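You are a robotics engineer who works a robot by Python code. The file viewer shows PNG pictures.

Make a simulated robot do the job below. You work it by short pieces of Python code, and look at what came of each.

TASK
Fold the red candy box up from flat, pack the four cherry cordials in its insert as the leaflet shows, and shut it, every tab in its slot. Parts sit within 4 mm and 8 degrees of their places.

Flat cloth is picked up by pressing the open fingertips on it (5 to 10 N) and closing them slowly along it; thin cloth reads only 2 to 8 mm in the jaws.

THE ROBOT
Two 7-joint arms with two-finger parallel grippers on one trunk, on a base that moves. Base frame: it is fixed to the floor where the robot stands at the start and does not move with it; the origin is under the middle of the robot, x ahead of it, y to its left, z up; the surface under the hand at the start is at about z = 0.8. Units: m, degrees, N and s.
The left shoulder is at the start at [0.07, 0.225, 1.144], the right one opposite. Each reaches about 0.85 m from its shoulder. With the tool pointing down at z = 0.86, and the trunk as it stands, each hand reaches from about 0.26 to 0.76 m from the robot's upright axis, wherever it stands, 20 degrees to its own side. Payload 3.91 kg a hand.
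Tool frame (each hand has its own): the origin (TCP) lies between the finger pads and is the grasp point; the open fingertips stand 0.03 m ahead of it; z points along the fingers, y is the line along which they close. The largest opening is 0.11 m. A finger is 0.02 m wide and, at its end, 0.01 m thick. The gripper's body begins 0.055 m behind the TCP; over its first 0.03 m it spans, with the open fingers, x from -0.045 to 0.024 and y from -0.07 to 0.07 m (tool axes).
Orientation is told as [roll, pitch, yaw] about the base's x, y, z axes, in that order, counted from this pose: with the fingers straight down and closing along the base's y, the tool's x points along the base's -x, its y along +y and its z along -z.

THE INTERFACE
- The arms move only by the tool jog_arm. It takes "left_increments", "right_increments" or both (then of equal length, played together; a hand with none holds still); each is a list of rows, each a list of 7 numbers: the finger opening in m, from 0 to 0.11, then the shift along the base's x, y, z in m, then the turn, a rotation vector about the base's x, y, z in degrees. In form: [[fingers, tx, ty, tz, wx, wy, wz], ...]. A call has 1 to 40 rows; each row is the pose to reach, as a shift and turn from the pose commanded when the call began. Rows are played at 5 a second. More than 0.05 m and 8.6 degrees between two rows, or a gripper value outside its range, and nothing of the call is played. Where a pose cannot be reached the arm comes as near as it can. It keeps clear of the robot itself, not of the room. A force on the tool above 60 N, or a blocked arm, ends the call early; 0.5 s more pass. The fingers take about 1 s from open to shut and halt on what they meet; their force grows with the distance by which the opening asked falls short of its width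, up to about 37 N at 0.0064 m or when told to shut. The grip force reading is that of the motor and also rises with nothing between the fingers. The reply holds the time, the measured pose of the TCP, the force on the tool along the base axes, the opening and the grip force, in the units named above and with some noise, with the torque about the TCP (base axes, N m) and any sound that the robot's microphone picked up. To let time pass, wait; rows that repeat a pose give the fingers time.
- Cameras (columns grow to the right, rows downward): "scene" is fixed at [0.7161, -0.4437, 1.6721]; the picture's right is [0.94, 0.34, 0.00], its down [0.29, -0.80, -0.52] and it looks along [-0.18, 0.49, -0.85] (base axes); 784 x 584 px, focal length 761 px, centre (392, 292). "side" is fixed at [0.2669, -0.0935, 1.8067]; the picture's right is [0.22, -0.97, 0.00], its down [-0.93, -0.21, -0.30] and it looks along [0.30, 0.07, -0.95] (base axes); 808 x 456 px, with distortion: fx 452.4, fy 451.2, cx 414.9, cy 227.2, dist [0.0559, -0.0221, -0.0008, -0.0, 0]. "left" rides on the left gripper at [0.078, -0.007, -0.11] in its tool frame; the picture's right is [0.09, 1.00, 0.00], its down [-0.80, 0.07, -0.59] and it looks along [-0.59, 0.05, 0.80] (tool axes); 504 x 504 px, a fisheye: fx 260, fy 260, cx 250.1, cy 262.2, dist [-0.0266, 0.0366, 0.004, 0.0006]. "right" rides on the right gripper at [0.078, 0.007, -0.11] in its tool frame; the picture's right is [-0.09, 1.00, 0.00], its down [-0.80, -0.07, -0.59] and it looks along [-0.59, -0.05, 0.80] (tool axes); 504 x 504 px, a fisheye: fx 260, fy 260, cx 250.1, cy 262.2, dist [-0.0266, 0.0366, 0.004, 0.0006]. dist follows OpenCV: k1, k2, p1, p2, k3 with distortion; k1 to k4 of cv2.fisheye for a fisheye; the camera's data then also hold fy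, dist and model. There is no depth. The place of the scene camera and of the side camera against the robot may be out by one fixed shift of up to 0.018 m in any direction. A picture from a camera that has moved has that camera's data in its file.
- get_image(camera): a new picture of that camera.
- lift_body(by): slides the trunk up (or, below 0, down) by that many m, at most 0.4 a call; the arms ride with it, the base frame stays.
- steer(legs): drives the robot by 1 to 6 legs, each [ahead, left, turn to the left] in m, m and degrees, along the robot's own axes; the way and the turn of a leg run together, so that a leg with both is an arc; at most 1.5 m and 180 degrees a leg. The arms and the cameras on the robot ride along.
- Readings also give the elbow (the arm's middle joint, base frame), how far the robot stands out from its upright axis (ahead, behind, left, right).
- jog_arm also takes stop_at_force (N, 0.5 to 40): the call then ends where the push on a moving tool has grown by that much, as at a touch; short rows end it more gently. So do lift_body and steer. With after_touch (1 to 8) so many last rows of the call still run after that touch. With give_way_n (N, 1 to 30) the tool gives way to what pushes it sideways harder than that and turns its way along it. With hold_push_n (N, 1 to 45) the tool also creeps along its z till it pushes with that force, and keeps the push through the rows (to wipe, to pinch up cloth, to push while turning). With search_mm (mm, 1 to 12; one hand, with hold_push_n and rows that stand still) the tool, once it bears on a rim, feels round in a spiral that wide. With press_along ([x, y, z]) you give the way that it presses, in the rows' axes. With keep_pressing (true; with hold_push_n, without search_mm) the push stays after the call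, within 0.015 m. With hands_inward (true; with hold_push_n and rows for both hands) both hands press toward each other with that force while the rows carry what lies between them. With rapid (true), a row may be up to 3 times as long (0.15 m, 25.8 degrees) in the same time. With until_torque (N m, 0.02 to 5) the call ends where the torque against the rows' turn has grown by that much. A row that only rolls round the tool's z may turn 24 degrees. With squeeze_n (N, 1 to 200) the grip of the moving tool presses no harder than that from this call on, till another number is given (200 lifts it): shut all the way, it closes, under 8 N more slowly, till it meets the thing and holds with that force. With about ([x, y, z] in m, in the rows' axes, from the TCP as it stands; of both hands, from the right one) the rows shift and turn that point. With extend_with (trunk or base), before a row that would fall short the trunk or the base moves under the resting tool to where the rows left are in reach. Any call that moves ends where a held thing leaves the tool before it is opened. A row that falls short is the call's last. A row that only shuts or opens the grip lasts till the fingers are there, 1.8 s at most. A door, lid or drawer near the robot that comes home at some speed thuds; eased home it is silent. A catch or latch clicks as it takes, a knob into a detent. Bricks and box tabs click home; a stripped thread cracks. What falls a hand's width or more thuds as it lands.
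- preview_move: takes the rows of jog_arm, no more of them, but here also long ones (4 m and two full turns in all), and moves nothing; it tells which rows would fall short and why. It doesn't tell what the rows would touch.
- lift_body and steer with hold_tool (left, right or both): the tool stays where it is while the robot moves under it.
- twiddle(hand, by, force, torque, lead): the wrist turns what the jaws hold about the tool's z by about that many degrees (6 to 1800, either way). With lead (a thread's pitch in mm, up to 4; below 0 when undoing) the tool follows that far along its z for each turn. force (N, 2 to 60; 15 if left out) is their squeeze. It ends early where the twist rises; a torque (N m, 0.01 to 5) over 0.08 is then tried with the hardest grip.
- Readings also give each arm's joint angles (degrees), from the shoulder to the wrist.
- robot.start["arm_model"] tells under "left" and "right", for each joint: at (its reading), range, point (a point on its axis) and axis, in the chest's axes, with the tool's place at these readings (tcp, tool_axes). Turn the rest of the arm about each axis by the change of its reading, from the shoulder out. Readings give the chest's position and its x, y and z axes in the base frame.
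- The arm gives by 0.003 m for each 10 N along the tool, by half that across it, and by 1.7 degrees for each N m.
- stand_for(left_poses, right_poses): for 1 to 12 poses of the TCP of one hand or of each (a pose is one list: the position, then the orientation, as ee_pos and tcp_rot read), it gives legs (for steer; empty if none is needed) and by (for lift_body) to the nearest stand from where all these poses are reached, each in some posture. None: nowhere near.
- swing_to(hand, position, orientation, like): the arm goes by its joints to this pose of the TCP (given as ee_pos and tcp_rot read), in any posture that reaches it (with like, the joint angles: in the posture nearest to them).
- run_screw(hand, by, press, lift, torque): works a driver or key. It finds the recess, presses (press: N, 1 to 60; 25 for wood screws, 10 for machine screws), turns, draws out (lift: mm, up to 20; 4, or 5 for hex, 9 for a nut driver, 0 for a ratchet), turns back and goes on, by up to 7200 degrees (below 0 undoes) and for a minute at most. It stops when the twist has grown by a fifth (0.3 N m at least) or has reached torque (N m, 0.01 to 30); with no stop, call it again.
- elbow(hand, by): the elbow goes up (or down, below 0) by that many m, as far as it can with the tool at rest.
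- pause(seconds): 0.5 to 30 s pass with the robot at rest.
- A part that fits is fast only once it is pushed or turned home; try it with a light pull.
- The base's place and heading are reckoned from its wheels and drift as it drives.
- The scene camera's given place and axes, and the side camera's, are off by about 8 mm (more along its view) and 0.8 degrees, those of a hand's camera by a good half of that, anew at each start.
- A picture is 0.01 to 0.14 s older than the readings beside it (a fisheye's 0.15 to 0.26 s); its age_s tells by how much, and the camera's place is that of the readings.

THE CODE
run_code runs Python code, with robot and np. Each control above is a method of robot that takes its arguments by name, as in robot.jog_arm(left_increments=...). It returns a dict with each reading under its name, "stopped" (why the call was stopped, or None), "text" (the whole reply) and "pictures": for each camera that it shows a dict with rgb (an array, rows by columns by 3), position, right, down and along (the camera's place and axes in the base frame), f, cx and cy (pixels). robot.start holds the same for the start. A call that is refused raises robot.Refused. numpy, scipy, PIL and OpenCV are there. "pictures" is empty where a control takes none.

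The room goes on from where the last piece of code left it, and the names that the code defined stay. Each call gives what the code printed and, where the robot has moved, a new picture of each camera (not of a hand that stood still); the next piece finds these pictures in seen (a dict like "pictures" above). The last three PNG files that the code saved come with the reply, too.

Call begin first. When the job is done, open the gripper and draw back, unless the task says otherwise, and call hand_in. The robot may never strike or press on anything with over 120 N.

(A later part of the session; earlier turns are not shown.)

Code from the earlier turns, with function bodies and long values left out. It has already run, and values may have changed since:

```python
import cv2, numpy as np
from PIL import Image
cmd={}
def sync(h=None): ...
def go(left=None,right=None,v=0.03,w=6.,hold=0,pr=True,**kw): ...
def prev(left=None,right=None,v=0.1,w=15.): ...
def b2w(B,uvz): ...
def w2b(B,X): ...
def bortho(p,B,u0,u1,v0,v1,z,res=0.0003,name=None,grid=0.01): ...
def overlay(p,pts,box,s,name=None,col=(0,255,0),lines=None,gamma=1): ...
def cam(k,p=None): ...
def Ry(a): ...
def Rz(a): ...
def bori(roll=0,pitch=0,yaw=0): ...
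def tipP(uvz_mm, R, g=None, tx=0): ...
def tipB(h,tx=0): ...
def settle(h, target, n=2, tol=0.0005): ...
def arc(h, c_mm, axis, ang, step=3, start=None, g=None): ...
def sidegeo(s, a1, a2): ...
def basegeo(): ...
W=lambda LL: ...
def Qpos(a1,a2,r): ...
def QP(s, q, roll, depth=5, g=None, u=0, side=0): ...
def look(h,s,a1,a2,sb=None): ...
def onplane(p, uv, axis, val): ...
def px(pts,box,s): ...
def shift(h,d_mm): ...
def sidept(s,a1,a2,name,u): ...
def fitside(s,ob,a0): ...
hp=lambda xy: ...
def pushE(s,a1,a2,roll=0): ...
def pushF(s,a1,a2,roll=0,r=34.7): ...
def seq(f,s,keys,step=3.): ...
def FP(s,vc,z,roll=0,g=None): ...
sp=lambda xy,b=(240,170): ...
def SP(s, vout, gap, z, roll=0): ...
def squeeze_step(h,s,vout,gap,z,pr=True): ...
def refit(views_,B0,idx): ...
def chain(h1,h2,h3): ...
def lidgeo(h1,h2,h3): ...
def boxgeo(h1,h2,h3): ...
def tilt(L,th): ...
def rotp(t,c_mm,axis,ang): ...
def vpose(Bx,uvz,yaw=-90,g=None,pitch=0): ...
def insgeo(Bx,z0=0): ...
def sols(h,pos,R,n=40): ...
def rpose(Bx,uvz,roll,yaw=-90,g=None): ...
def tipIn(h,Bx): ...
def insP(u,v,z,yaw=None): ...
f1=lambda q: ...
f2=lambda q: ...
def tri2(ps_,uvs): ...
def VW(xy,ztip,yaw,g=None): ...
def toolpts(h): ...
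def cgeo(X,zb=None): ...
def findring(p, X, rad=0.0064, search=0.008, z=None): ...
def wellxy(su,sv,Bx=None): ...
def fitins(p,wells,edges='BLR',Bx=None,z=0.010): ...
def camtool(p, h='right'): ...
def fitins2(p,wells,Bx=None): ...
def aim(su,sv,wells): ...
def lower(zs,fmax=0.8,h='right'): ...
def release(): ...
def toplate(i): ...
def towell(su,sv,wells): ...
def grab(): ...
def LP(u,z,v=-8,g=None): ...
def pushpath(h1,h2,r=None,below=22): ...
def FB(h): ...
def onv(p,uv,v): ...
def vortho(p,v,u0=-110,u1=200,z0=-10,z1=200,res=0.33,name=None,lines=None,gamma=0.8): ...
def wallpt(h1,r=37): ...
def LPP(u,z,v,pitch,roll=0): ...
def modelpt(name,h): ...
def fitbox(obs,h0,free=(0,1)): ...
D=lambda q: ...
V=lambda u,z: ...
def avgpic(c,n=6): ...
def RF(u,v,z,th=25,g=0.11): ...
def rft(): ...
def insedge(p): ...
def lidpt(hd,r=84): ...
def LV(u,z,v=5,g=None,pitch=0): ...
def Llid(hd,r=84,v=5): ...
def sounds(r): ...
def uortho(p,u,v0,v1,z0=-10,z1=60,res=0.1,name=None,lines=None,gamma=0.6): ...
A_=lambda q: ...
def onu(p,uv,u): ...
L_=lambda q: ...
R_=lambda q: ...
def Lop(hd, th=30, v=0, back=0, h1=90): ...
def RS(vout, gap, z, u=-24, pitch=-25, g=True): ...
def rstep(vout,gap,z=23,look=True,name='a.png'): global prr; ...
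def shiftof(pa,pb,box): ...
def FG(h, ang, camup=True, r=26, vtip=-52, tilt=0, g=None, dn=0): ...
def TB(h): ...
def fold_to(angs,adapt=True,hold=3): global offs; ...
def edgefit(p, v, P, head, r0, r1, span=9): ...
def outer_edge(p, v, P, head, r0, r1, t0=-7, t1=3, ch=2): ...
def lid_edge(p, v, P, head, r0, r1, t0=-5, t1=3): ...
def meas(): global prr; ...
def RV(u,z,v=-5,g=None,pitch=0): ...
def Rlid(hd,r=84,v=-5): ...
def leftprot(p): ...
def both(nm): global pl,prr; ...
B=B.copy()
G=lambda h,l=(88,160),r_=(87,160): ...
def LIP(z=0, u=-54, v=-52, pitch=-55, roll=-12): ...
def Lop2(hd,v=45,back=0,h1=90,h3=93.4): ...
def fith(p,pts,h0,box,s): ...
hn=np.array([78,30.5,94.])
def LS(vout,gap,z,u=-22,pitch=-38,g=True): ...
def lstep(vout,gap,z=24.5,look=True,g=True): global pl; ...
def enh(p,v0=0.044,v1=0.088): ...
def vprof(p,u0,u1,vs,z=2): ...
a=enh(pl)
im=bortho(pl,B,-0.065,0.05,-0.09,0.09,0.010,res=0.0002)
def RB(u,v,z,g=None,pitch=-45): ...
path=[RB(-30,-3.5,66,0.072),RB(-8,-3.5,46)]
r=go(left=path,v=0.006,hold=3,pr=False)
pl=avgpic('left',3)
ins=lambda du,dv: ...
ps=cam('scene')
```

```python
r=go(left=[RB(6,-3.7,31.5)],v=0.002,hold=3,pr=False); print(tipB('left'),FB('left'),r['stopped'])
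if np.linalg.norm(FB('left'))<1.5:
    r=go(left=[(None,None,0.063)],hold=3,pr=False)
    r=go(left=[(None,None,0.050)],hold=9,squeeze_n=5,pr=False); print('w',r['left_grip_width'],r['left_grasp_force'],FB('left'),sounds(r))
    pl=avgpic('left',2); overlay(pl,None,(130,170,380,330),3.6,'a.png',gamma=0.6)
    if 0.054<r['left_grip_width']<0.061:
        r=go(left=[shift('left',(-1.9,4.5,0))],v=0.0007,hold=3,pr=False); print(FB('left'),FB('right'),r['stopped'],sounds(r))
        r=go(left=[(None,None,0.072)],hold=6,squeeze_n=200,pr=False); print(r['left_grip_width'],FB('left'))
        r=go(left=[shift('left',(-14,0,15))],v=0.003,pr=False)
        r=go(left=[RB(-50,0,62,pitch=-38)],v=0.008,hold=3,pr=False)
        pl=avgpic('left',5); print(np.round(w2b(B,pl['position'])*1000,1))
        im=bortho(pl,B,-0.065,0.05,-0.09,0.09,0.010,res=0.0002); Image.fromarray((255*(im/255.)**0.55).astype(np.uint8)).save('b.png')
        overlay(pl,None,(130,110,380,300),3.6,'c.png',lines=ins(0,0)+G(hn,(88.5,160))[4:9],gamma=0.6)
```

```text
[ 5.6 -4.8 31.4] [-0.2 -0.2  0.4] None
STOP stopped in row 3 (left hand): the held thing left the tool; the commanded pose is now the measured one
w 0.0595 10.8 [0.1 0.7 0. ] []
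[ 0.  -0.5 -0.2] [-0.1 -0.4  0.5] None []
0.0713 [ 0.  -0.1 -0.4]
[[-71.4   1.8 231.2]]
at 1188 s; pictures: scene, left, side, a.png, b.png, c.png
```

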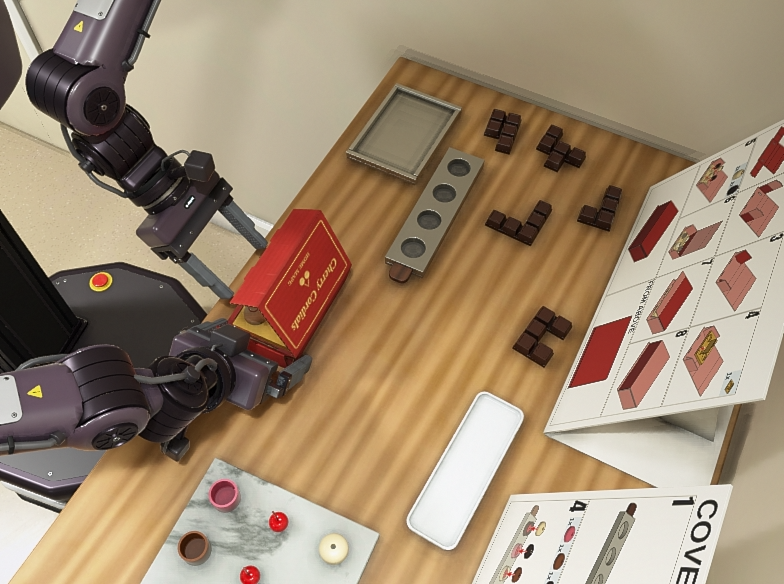

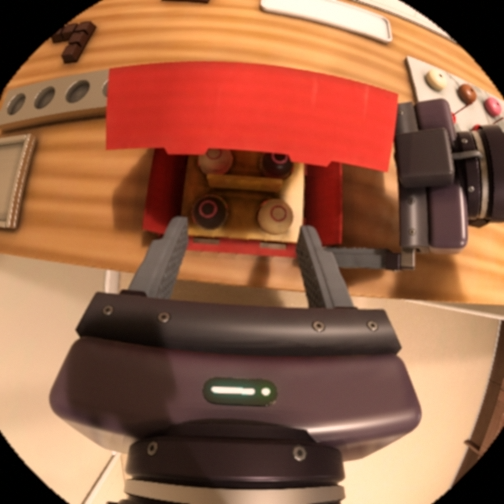

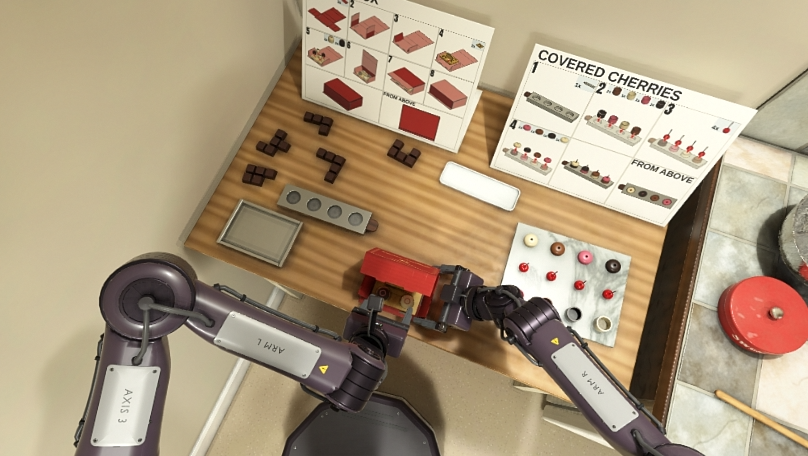

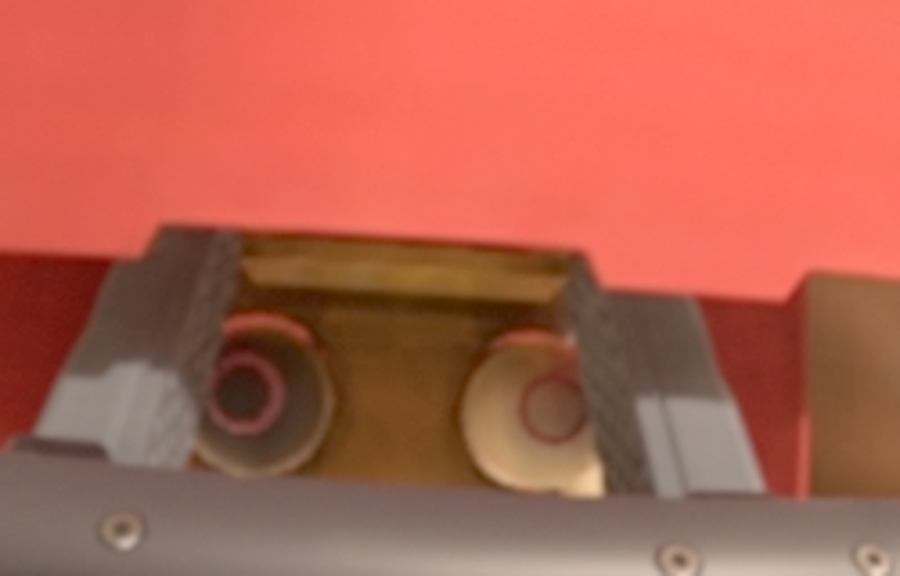

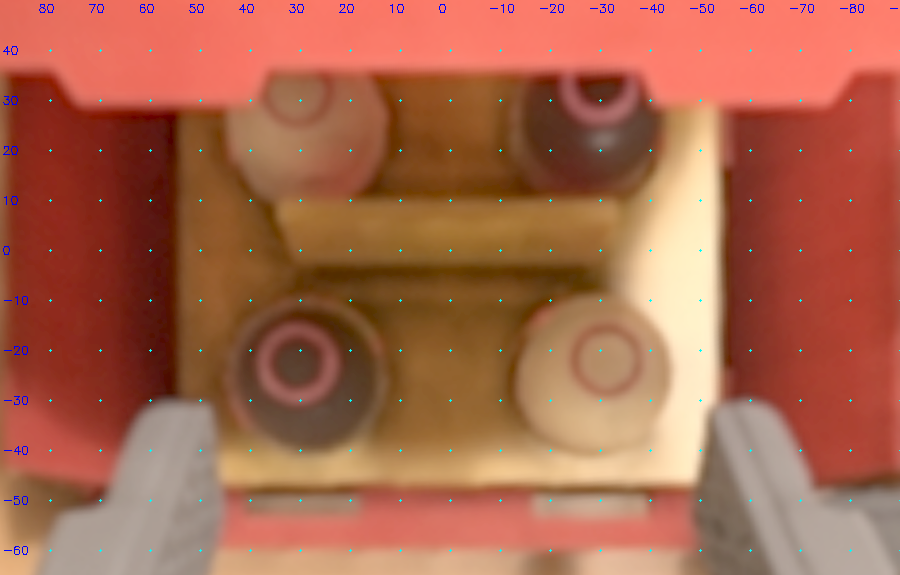

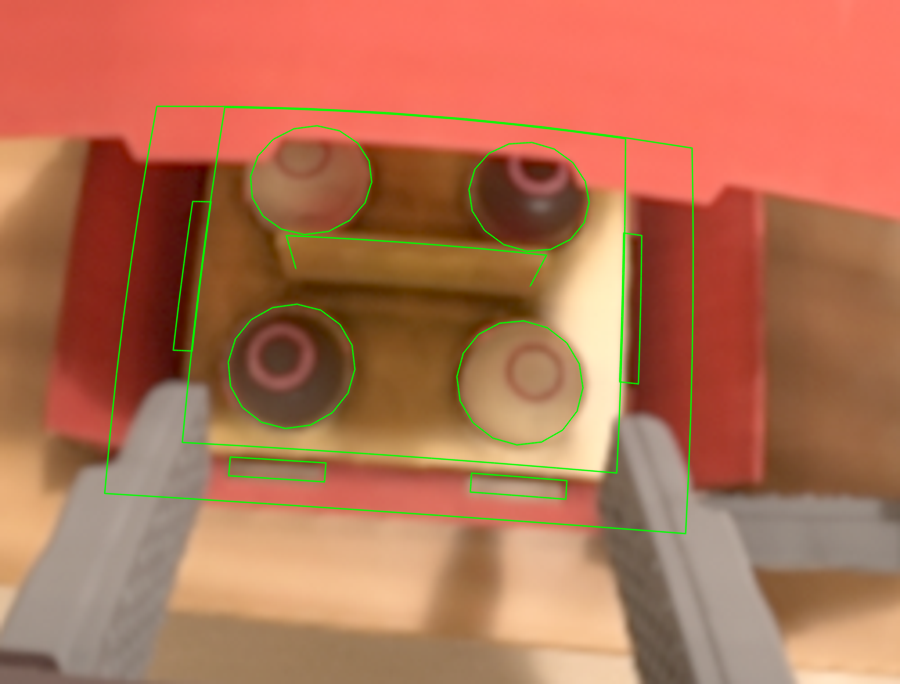

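```python
def tipcmd(h): return np.round(w2b(B,cmd[h][0]+cmd[h][1]@np.array([0,0,0.03]))[0]*1000,1)
r=go(left=[RB(-85,25,75,pitch=-38)],v=0.01,pr=False)
print(tipcmd('right'))
r=go(right=[QP(-1,[58.5,7.6],-45,0,u=4.0)],v=0.0005,w=0.3,hold=3,pr=False); print(FB('right'),TB('right'))
for i in range(6):
    if FB('right')[2]>8: break
    r=go(right=[shift('right',(0,0,-0.6))],v=0.0003,hold=3,pr=False); print(tipcmd('right'),FB('right'),TB('right'))
ps=cam('scene'); prr=avgpic('right',3)
overlay(prr,None,(130,160,390,320),3.4,'a.png',gamma=0.7,lines=G(hn))
```

```text
[  4.  -58.5   6.9]
[ 0.4  0.1 -0.1] [-0.01  0.02  0.01]
[  4.  -58.5   7. ] [ 0.7 -0.8  1.3] [0.01 0.08 0.01]
[  4.  -58.5   6.4] [1.2 0.4 2.2] [ 0.02  0.08 -0.03]
[  4.  -58.5   5.8] [1.2 0.4 3.9] [ 0.05  0.19 -0.04]
[  4.  -58.5   5.2] [1.1 0.6 4.2] [ 0.12  0.2  -0.06]
[  4.  -58.5   4.6] [ 0.2 -0.3  4.8] [0.03 0.28 0.02]
[  4.  -58.5   4. ] [0.2 0.5 6.1] [ 0.11  0.35 -0.02]
at 1198 s; pictures: scene, left, side, a.png
```

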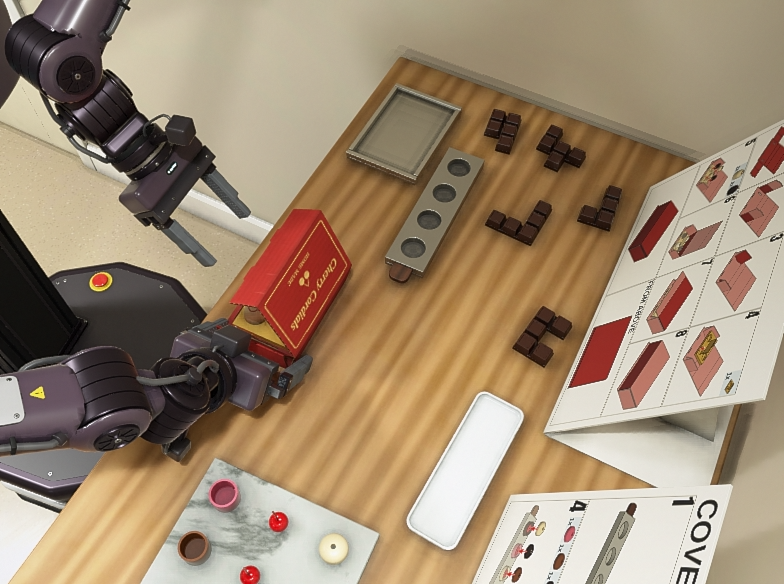

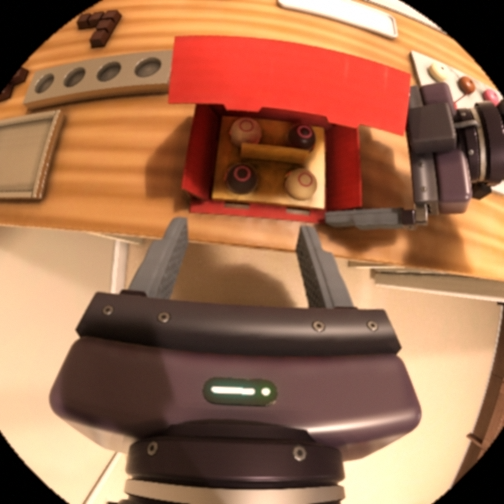

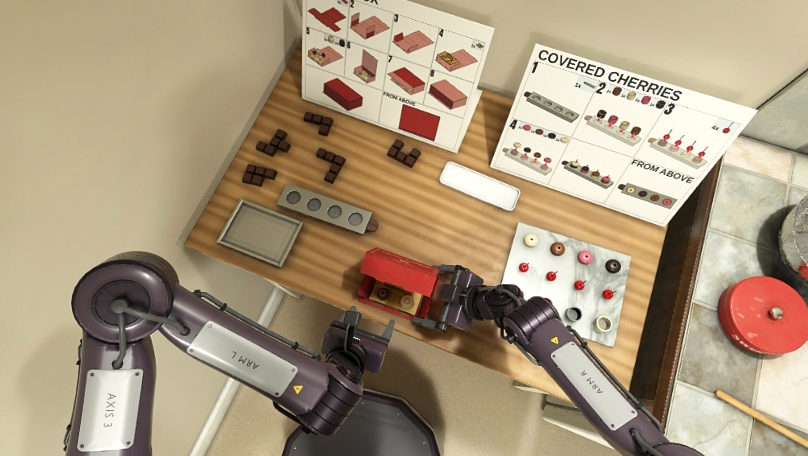

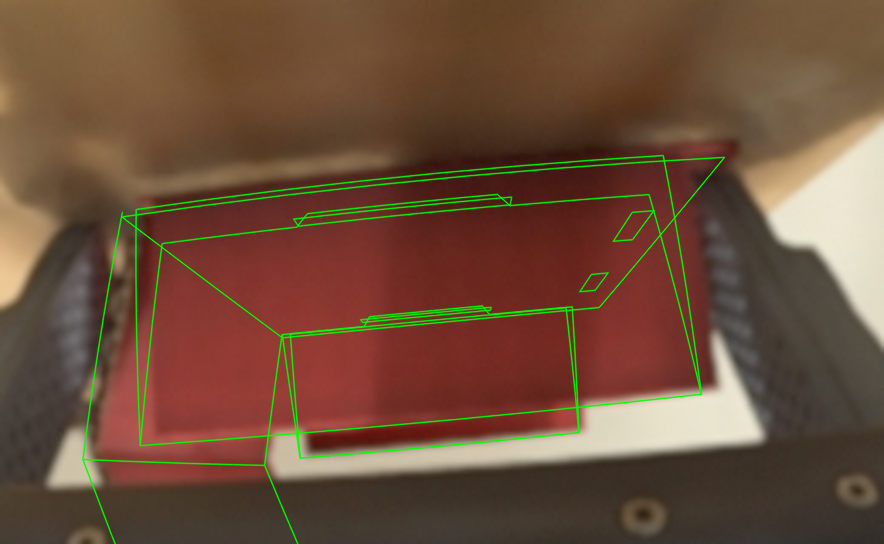

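```python
r=go(right=[shift('right',(0,0,-0.8))],v=0.0004,hold=2,pr=False); print(FB('right'))
pl0=avgpic('left',2)
for g in (0.1068,0.1036,0.1004):
    r=go(right=[(None,None,g),shift('right',(-1.6,0,0))],v=0.002,hold=4,pr=False)
    pl=avgpic('left',2)
    print(g,r['right_grip_width'],r['right_grasp_force'],FB('right'),TB('right'),r['stopped'],sounds(r),'lip L',shiftof(pl0,pl,(180,195,250,228)),'R',shiftof(pl0,pl,(280,200,322,230)))
    if r['stopped'] or r['right_grasp_force']>9: break
ps=avgpic('scene',2); prr=avgpic('right',3)
overlay(prr,None,(130,160,390,320),3.4,'a.png',gamma=0.7)
overlay(ps,None,(190,160,390,390),3.6,'b.png',lines=G((89,32,94),(88.5,160)))
```

```text
[0.8 0.2 7.9]
0.1068 0.1077 2.5 [ 1.5 -0.6  8.4] [0.11 0.49 0.03] None [] lip L [-0.04 -0.17  0.95] R [1.62 0.05 0.88]
0.1036 0.1094 0.1 [ 1.8 -0.7  7.2] [ 0.12  0.36 -0.02] None [] lip L [0.92 2.15 0.86] R [2.07 1.8  0.75]
0.1004 0.1009 2.9 [-0.1 -1.2  6.6] [0.05 0.31 0.08] None [] lip L [1.41 2.86 0.84] R [2.1  2.39 0.73]
at 1207 s; pictures: scene, right, side, a.png, b.png
```

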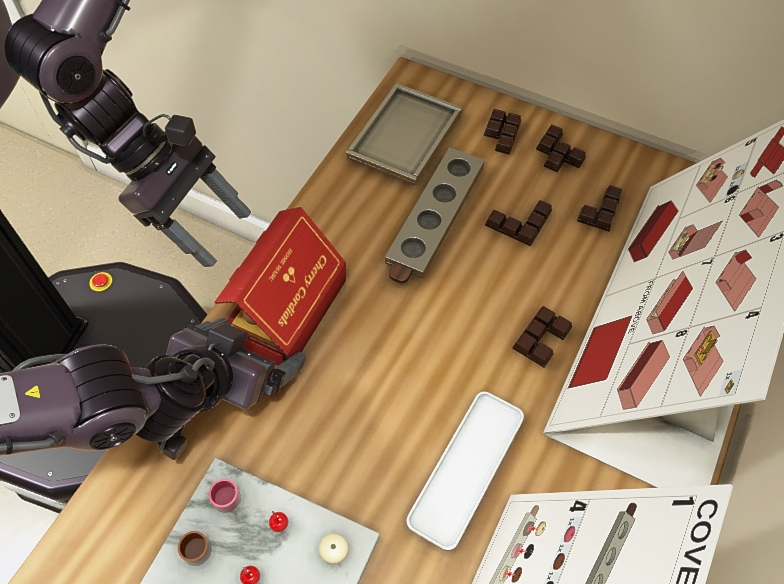

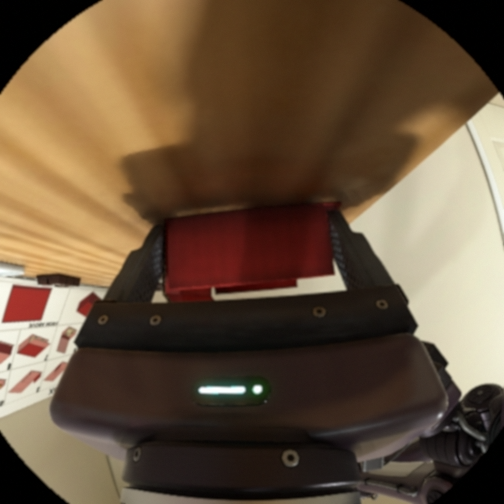

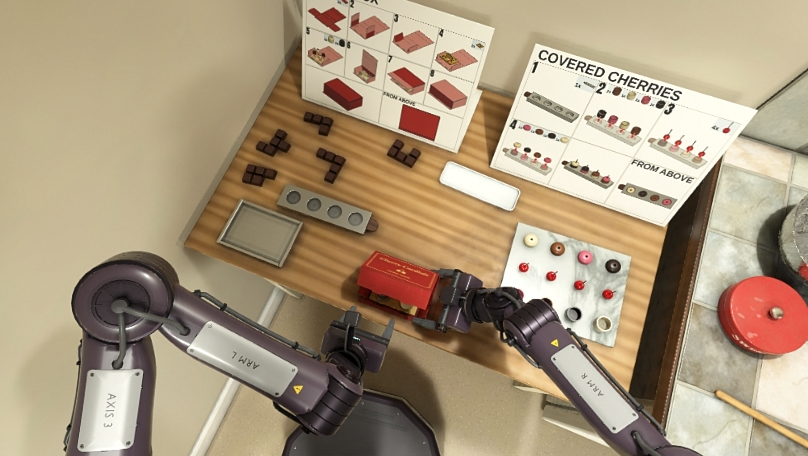

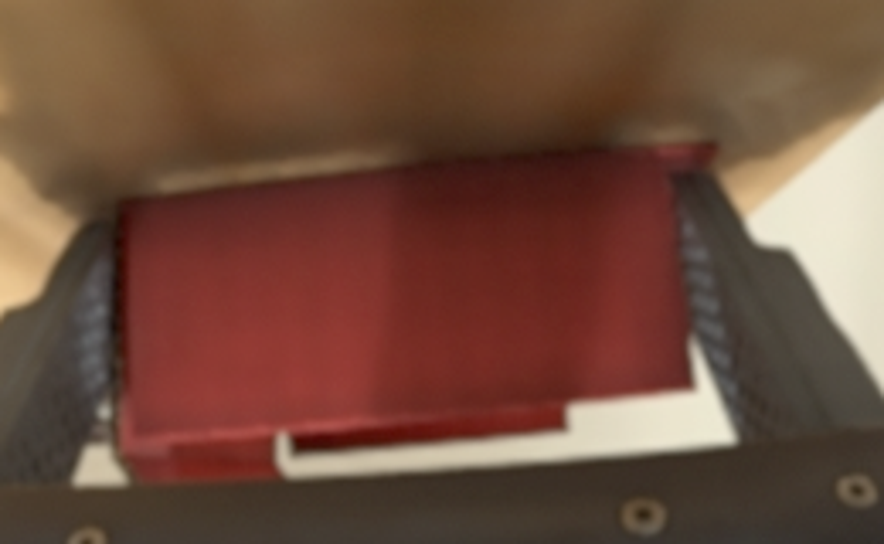

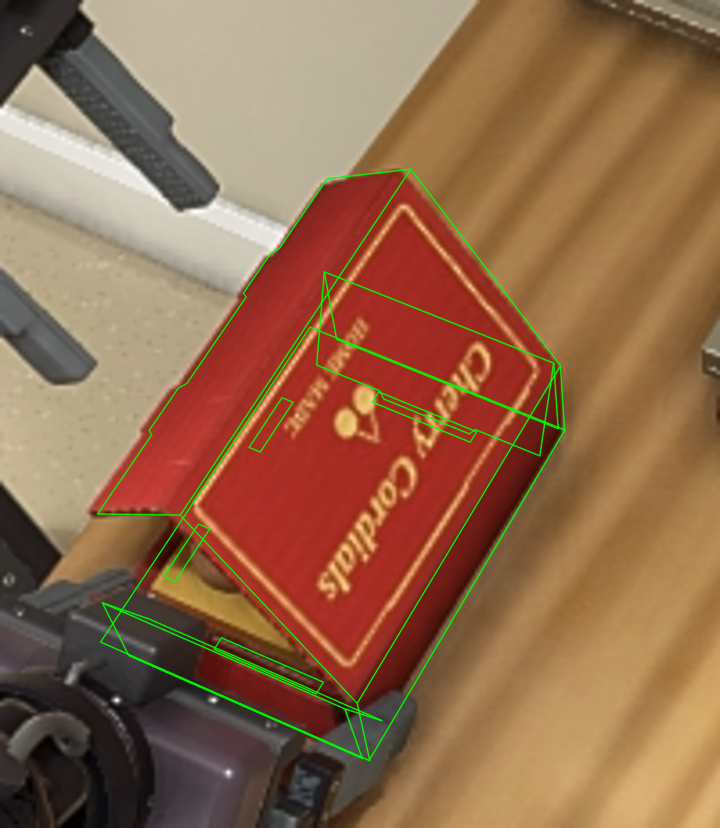

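```python
robot.pause(seconds=3)
r=go(right=[shift('right',(0,0,5.5))],v=0.001,hold=2,pr=False); print(FB('right'),r['right_grasp_force'],sounds(r))
r=go(right=[(None,None,0.11)],hold=5,pr=False); print(FB('right'),r['right_grip_width'],sounds(r))
sync('right'); print(tipB('right'))
r=go(right=[shift('right',(0,-32,32))],v=0.005,pr=False); print(FB('right'))
r=go(right=[QP(-1,[125,80],-45,0,u=0)],v=0.01,hold=2,pr=False)
ps=avgpic('scene',3); pl=avgpic('left',4)
overlay(ps,None,(200,190,370,390),4.5,'a.png',lines=G((88,33,94),(88.5,160)))
im=bortho(pl,B,-0.075,-0.02,-0.09,0.09,0.002,res=0.00017,grid=0.005); Image.fromarray((255*(im/255.)**0.55).astype(np.uint8)).save('b.png')
print(np.round(w2b(B,pl['position'])*1000,1))
```

```text
[-0.2 -0.3 -0.6] 0.5 []
[-0.1 -0.1  0.1] 0.1098 []
[ -1.2 -58.9  10.5]
[ 0.3  0.4 -0.8]
[[-107.2   26.1  244.2]]
at 1220 s; pictures: scene, right, side, a.png, b.png
```

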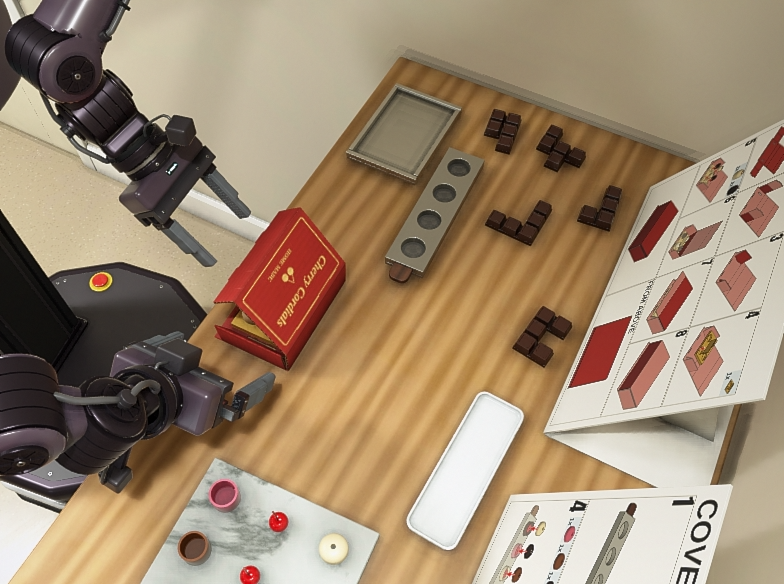

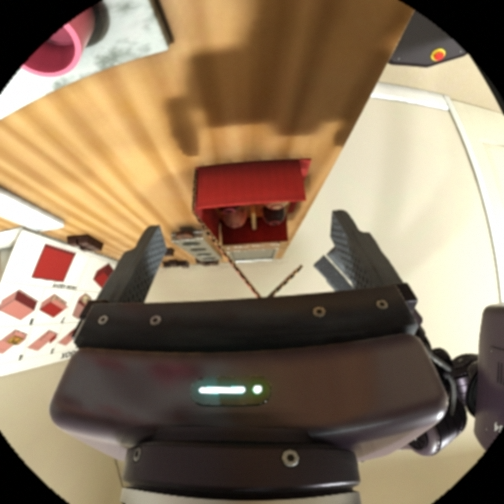

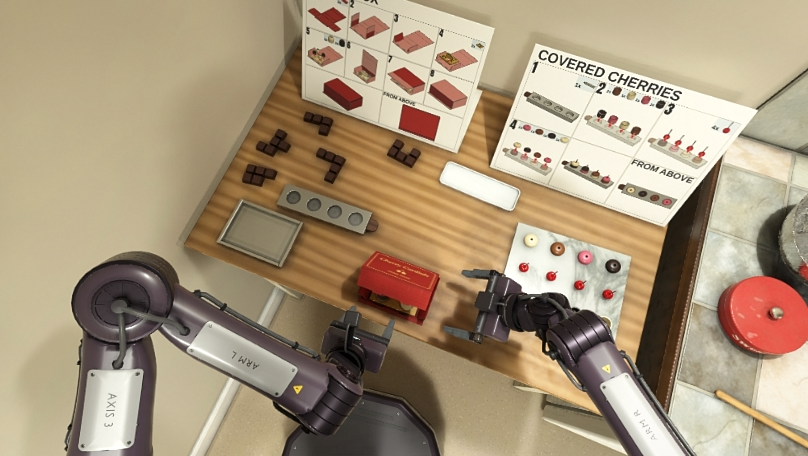

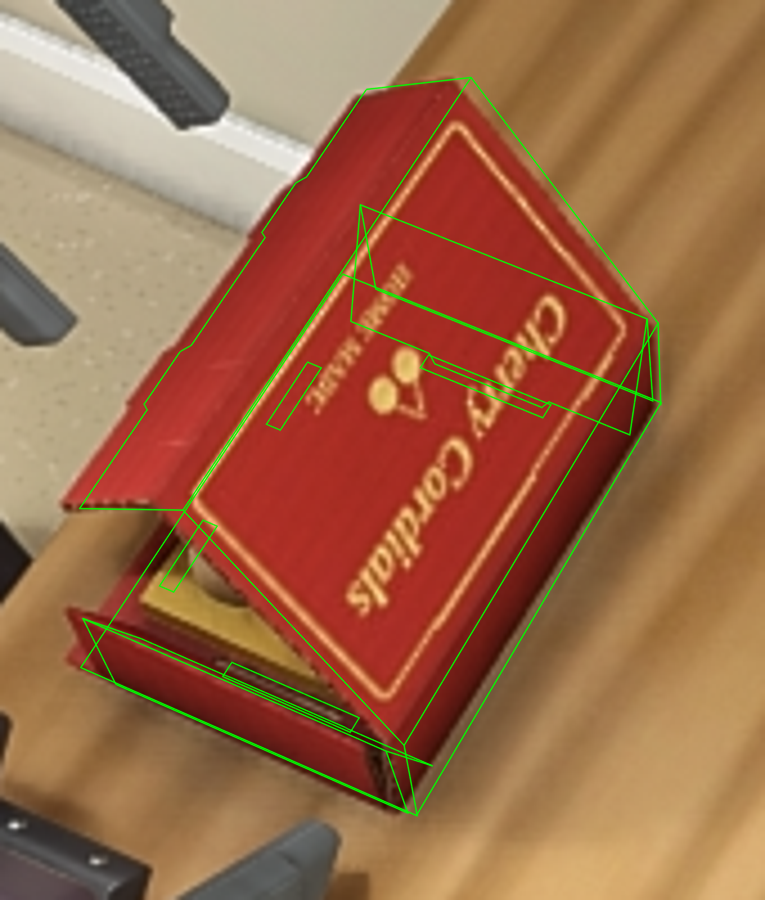

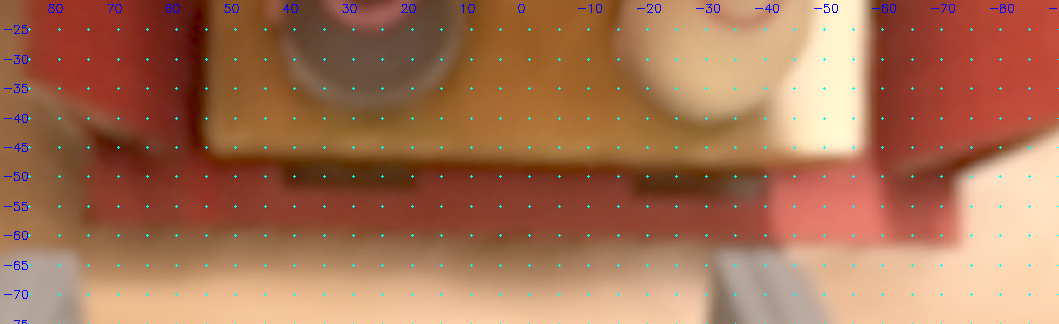

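```python
B[:2]+= (Rz(B[2])@np.array([-2.4,0.2,0]))[:2]/1000; B[2]-=1.2
hn=fith(ps,[('P2L',(654,322)),('P2R',(392,742)),('P3L',(452,77)),('P3R',(160,505)),('ER',(63,504)),('EL',(357,95))],(88,34,94),(200,190),4.5)
pathL=[vpose(B,(-90,60,80),yaw=-135,pitch=-30,g=0.06),QP(1,[100,72],-35,0,g=0.08,u=-45),QP(1,[98,50],-45,0,g=0.11,u=-10),QP(1,[92,43],-45,0,u=4.0)]
pathR=[QP(-1,[125,120],-60,0,g=0.034,u=0),FG(hn,30,False,vtip=-108,r=28),FG(hn,62,False,vtip=-100,r=28),FG(hn,93,False,vtip=-90,r=28)]
prev(left=pathL,right=pathR)
```

```text
[87.2 37.1 93.9] [ 0.3  0.6 -0.3  0.2  0.7  0.  -0.8 -0.5 -0.2  0.3  0.3 -0.4]
every row is in reach
at 1220 s; pictures: scene, side
```

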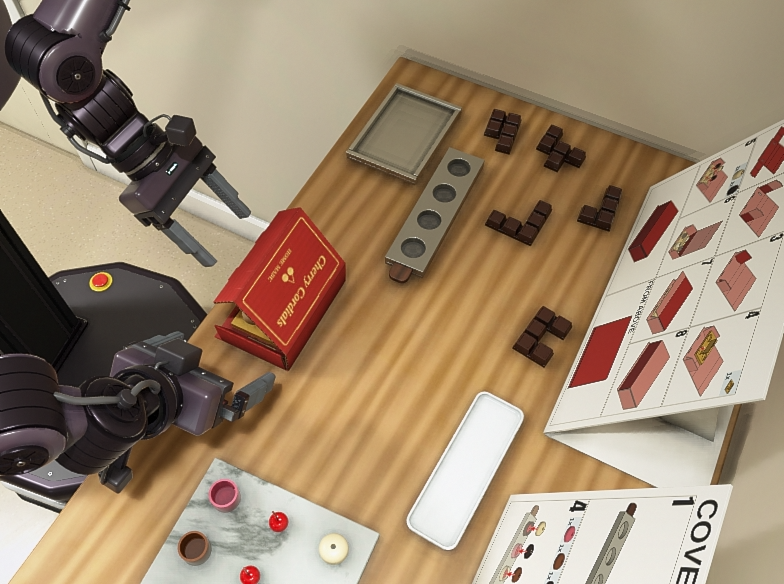

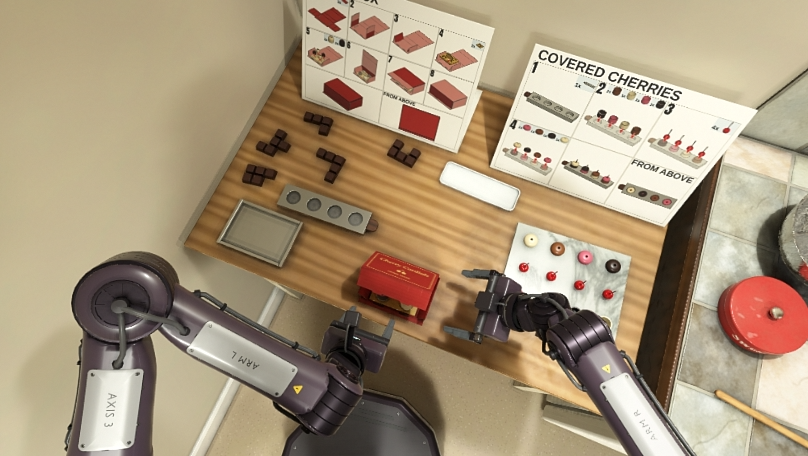

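```python
pathL=[vpose(B,(-100,55,75),yaw=-135,pitch=-28,g=0.03),QP(1,[100,55],-35,0,g=0.03,u=-90),QP(1,[98,48],-45,0,g=0.11,u=-20),QP(1,[92,43],-45,0,u=4.0)]
prev(left=pathL,right=pathR)
r=go(left=pathL,right=pathR,v=0.012,w=6,hold=3)
prr=avgpic('right',4); pl=avgpic('left',2)
vortho(prr,-73.7,u0=-60,u1=65,z0=30,z1=150,res=0.14,name='c.png',lines=[chain(*hn)])
overlay(pl,None,(110,150,390,320),3.2,'a.png',lines=G(hn,(88.5,160)),gamma=0.7)
```

```text
every row is in reach
L [0.4473 0.097  0.8652] [ -0.1 -45.  -97.4] F [ 0.2 -0.1  0.2] T [-0.01  0.   -0.01] w 0.1098 g 0.0 q [  91   44 -109   87  -41   37   46] el [0.22 0.42 1.16]
R [ 0.3864 -0.1289  0.9107] [-90.5  37.6 172.2] F [-0.1  0.2  0.2] T [ 0.    0.   -0.03] w 0.0345 g 0.0 q [  79   64 -124   99   31   49  -54] el [ 0.13 -0.49  1.12]
t 1227.2 stopped None ["left joints allow a turn about the tool's z of: [240.0, -140.0]", "right joints allow a turn about the tool's z of: [280.0, -130.0]"]
at 1229 s; pictures: scene, right, left, side, c.png, a.png
```

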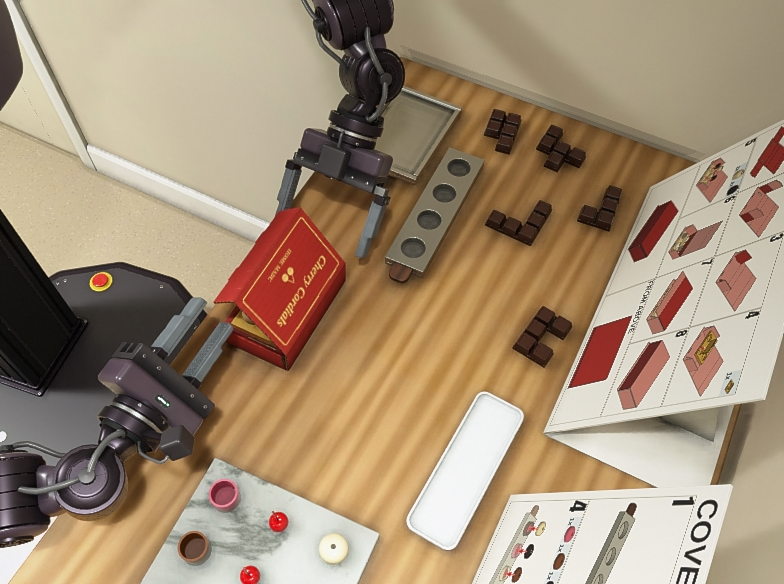

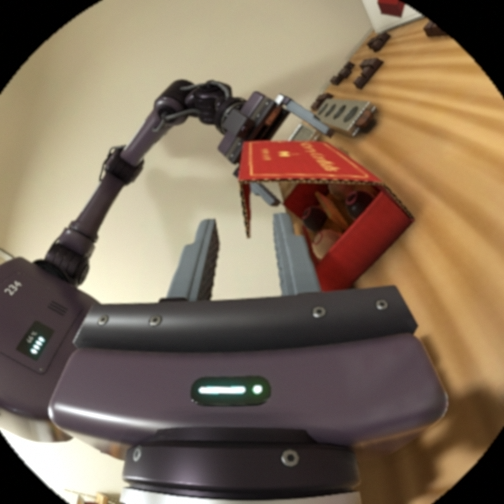

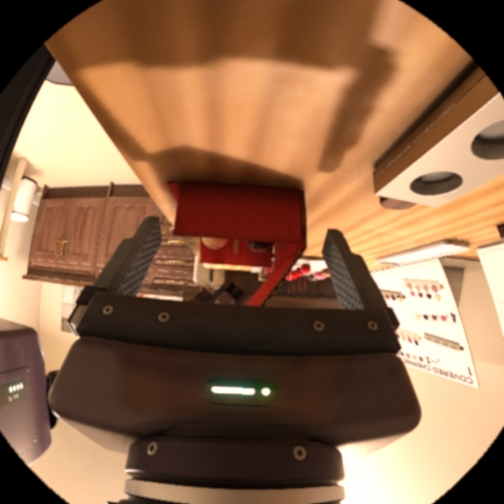

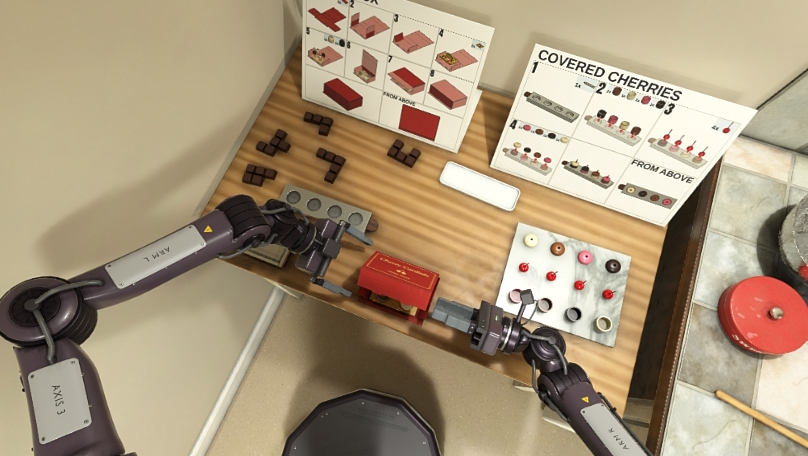

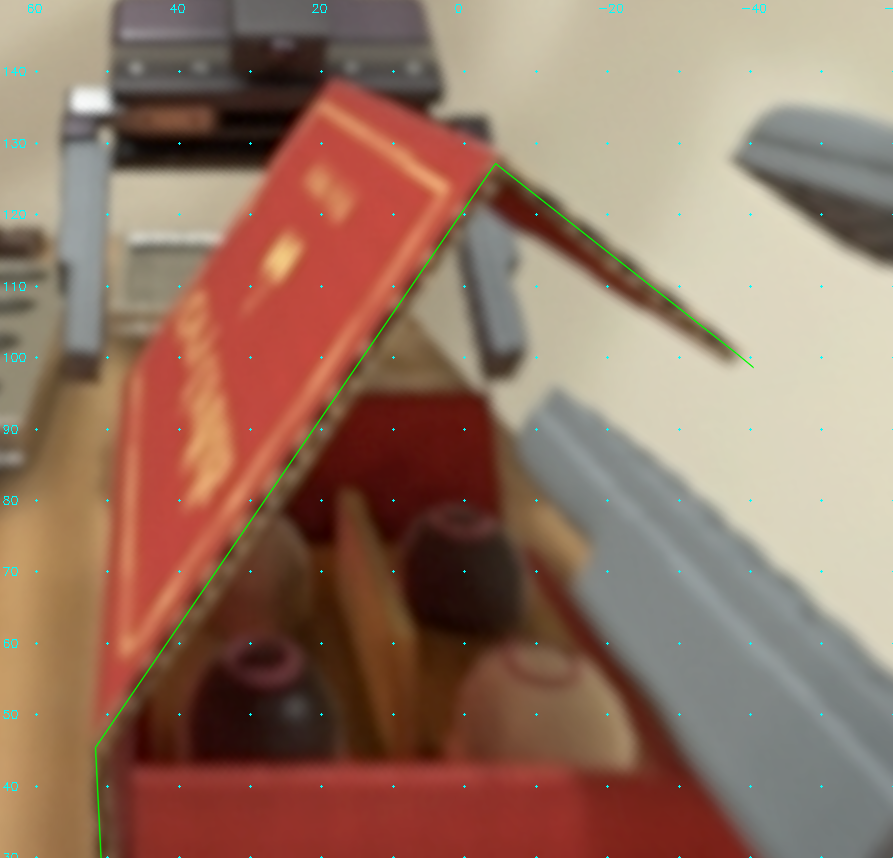

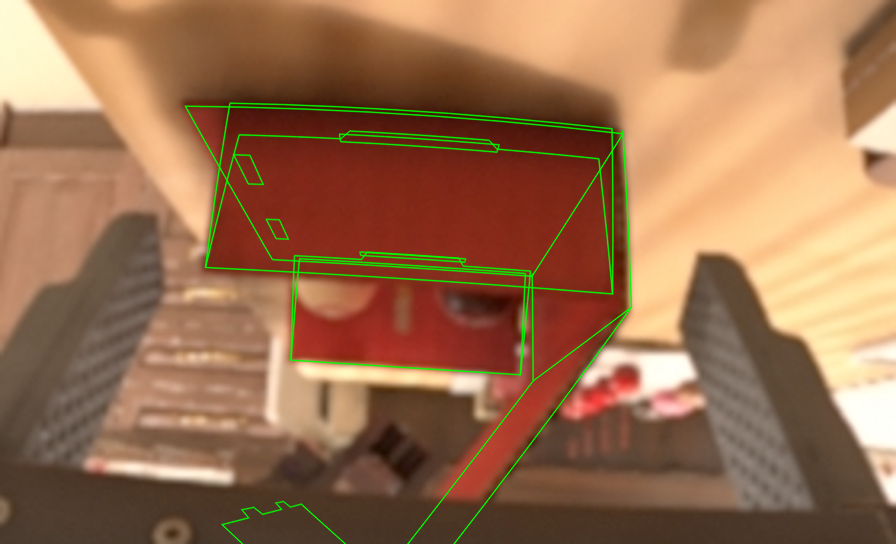

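```python
r=go(left=[QP(1,[58.5,12.5],-45,0,u=3.5)],v=0.004,hold=3,pr=False); print(tipB('left'),FB('left'),r['stopped'])
if np.linalg.norm(FB('left'))<1.5:
    for i in range(12):
        r=go(left=[shift('left',(0,0,-0.8))],v=0.0004,hold=3,pr=False); F=FB('left')
        print(tipcmd('left'),F,TB('left'))
        if F[2]>6 or r['stopped']: break
hn=np.array([88.5,35.8,94.])
r=go(right=[FG(hn,94,False,vtip=-54,r=28)],v=0.006,hold=3,pr=False); print(FB('right'))
def meas(h,head=None):
    global prr
    prr=avgpic('right',4); P1,P2,P3,E,T=chain(*h)
    a=outer_edge(prr,-73.7,P3,sum(h),4,41); b=lid_edge(prr,-73.7,P2,h[0]+h[1],8,92); print(a,b,'h3',round(a[0]-b[0],1)); return a[0]-b[0]
meas(hn)
vortho(prr,-73.7,u0=-60,u1=65,z0=30,z1=150,res=0.14,name='c.png',lines=[chain(*hn)])
pl=avgpic('left',2); overlay(pl,None,(110,170,390,320),3.2,'a.png',gamma=0.7)
```

```text
[ 2.4 58.5 12.7] [-0.3  0.2  0.1] None
[ 3.5 58.5 11.7] [-0.4 -0.1 -0. ] [ 0.    0.04 -0.02]
[ 3.5 58.5 10.9] [0.2 0.1 0.4] [-0.01 -0.01  0.02]
[ 3.5 58.5 10.1] [-0.  -0.2  0.4] [ 0.03  0.   -0.01]
[ 3.5 58.5  9.3] [ 0.1  0.2 -0.1] [ 0.   -0.03 -0.01]
[ 3.5 58.5  8.5] [0.6 0.1 1.8] [-0.02  0.08  0.03]
[ 3.5 58.5  7.7] [1.  0.1 4.3] [-0.07  0.19  0.03]
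[ 3.5 58.5  6.9] [ 0.9 -0.1  4. ] [-0.07  0.23 -0.01]
[ 3.5 58.5  6.1] [ 1.2 -0.7  4.9] [-0.04  0.28  0.04]
[ 3.5 58.5  5.3] [0.  1.2 6.6] [-0.05  0.38 -0.05]
[-0.1  0.1 -0. ]
[218.93  -0.42   0.13] [124.76  -2.23   0.14] h3 94.2
at 1247 s; pictures: scene, right, left, side, c.png, a.png
```

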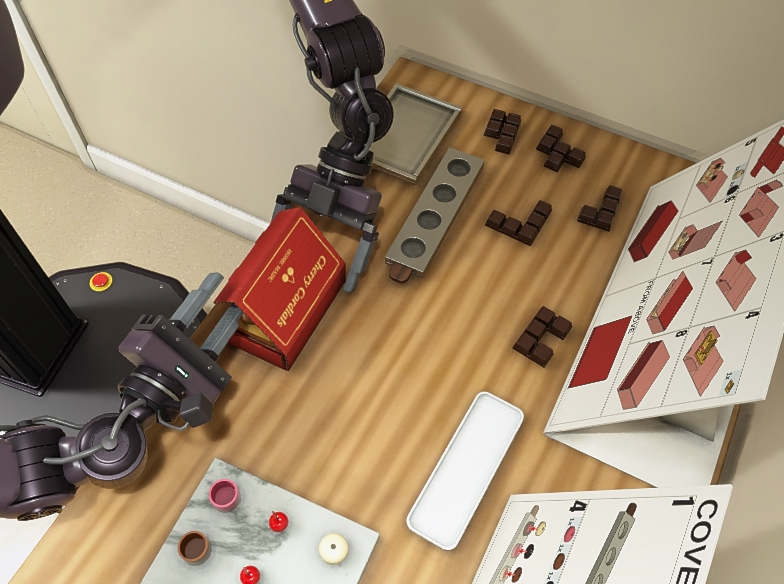

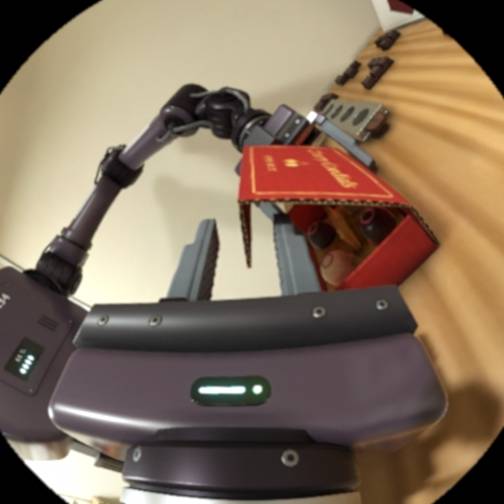

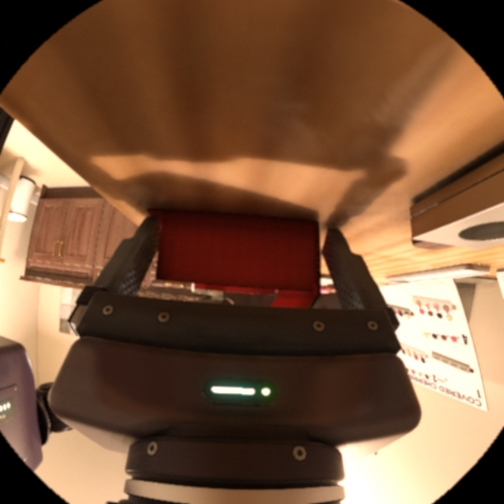

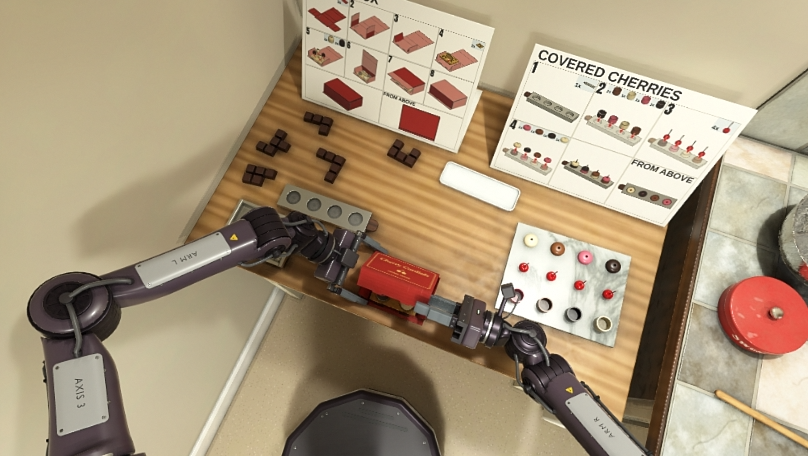

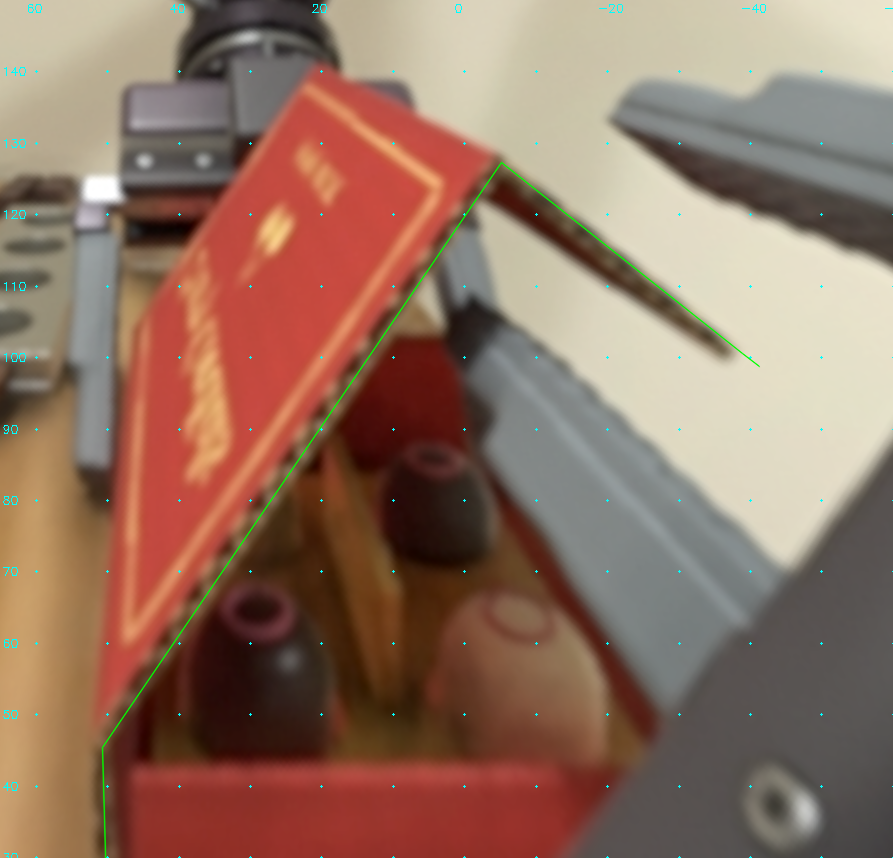

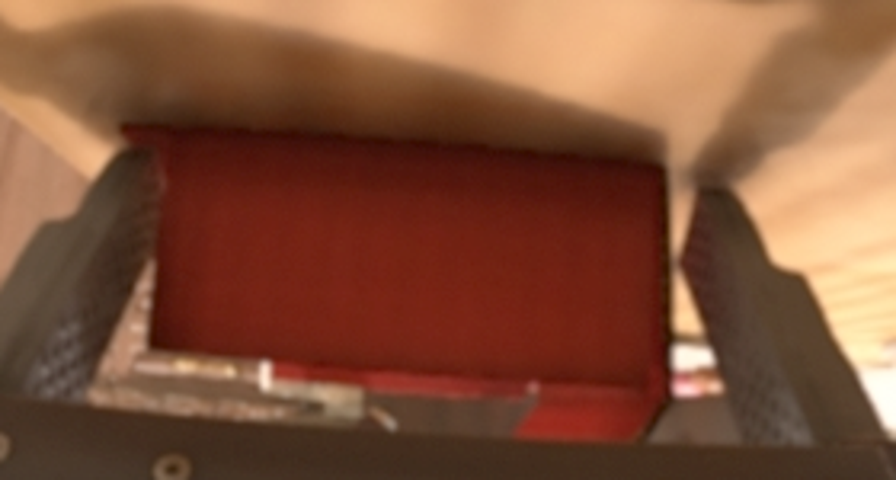

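```python
offs=np.array([1.0,0,0.0])
def rebend(h3now,target,back):
    r=fold_to([h3now],adapt=False,hold=1)
    r=go(right=[(None,None,0.007)],hold=4,pr=False)
    r=go(right=[(None,None,0.0)],hold=6,squeeze_n=18,pr=False); print('grip',r['right_grip_width'],FB('right'),FB('left'),r['stopped'])
    if r['stopped']: return
    r=fold_to([(h3now+target)/2,target],adapt=False)
    r=fold_to([back],adapt=False,hold=1)
    r=go(right=[(None,None,0.008)],hold=4,pr=False,squeeze_n=200)
    r=go(right=[(None,None,0.034)],hold=5,pr=False); print(FB('right'),FB('left'),sounds(r))
    return meas(np.array([hn[0],hn[1],back]))
h3=rebend(94.2,77,91)
vortho(prr,-73.7,u0=-60,u1=65,z0=30,z1=150,res=0.14,name='c.png',lines=[chain(hn[0],hn[1],91)])
```

```text
94.2 off [1. 0. 0.] FR [-0.3 -0.1 -0.2] TR [-0.04  0.    0.  ] FL [0.5 1.3 6.9] w 0.0345 None []
grip 0.0023 [-0.2  1.2  0.2] [-0.1  0.8  6.6] None
85.6 off [1. 0. 0.] FR [-0.   2.5 -0.1] TR [ 0.1  -0.02 -0.04] FL [ 0.1 -0.1  6.6] w 0.0023 None []
77 off [1. 0. 0.] FR [0.7 2.5 0.1] TR [ 0.05 -0.01 -0.08] FL [ 0.4 -0.4  6.9] w 0.0023 None []
91 off [1. 0. 0.] FR [-0.1  1.  -0.1] TR [ 0.05  0.02 -0.04] FL [ 0.3 -0.9  6.6] w 0.0023 None []
[-0.2  0.  -0.1] [ 0.8 -0.2  6.6] []
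[214.48   0.54   0.13] [125.38  -2.15   0.13] h3 89.1
at 1259 s; pictures: scene, right, side, c.png
```

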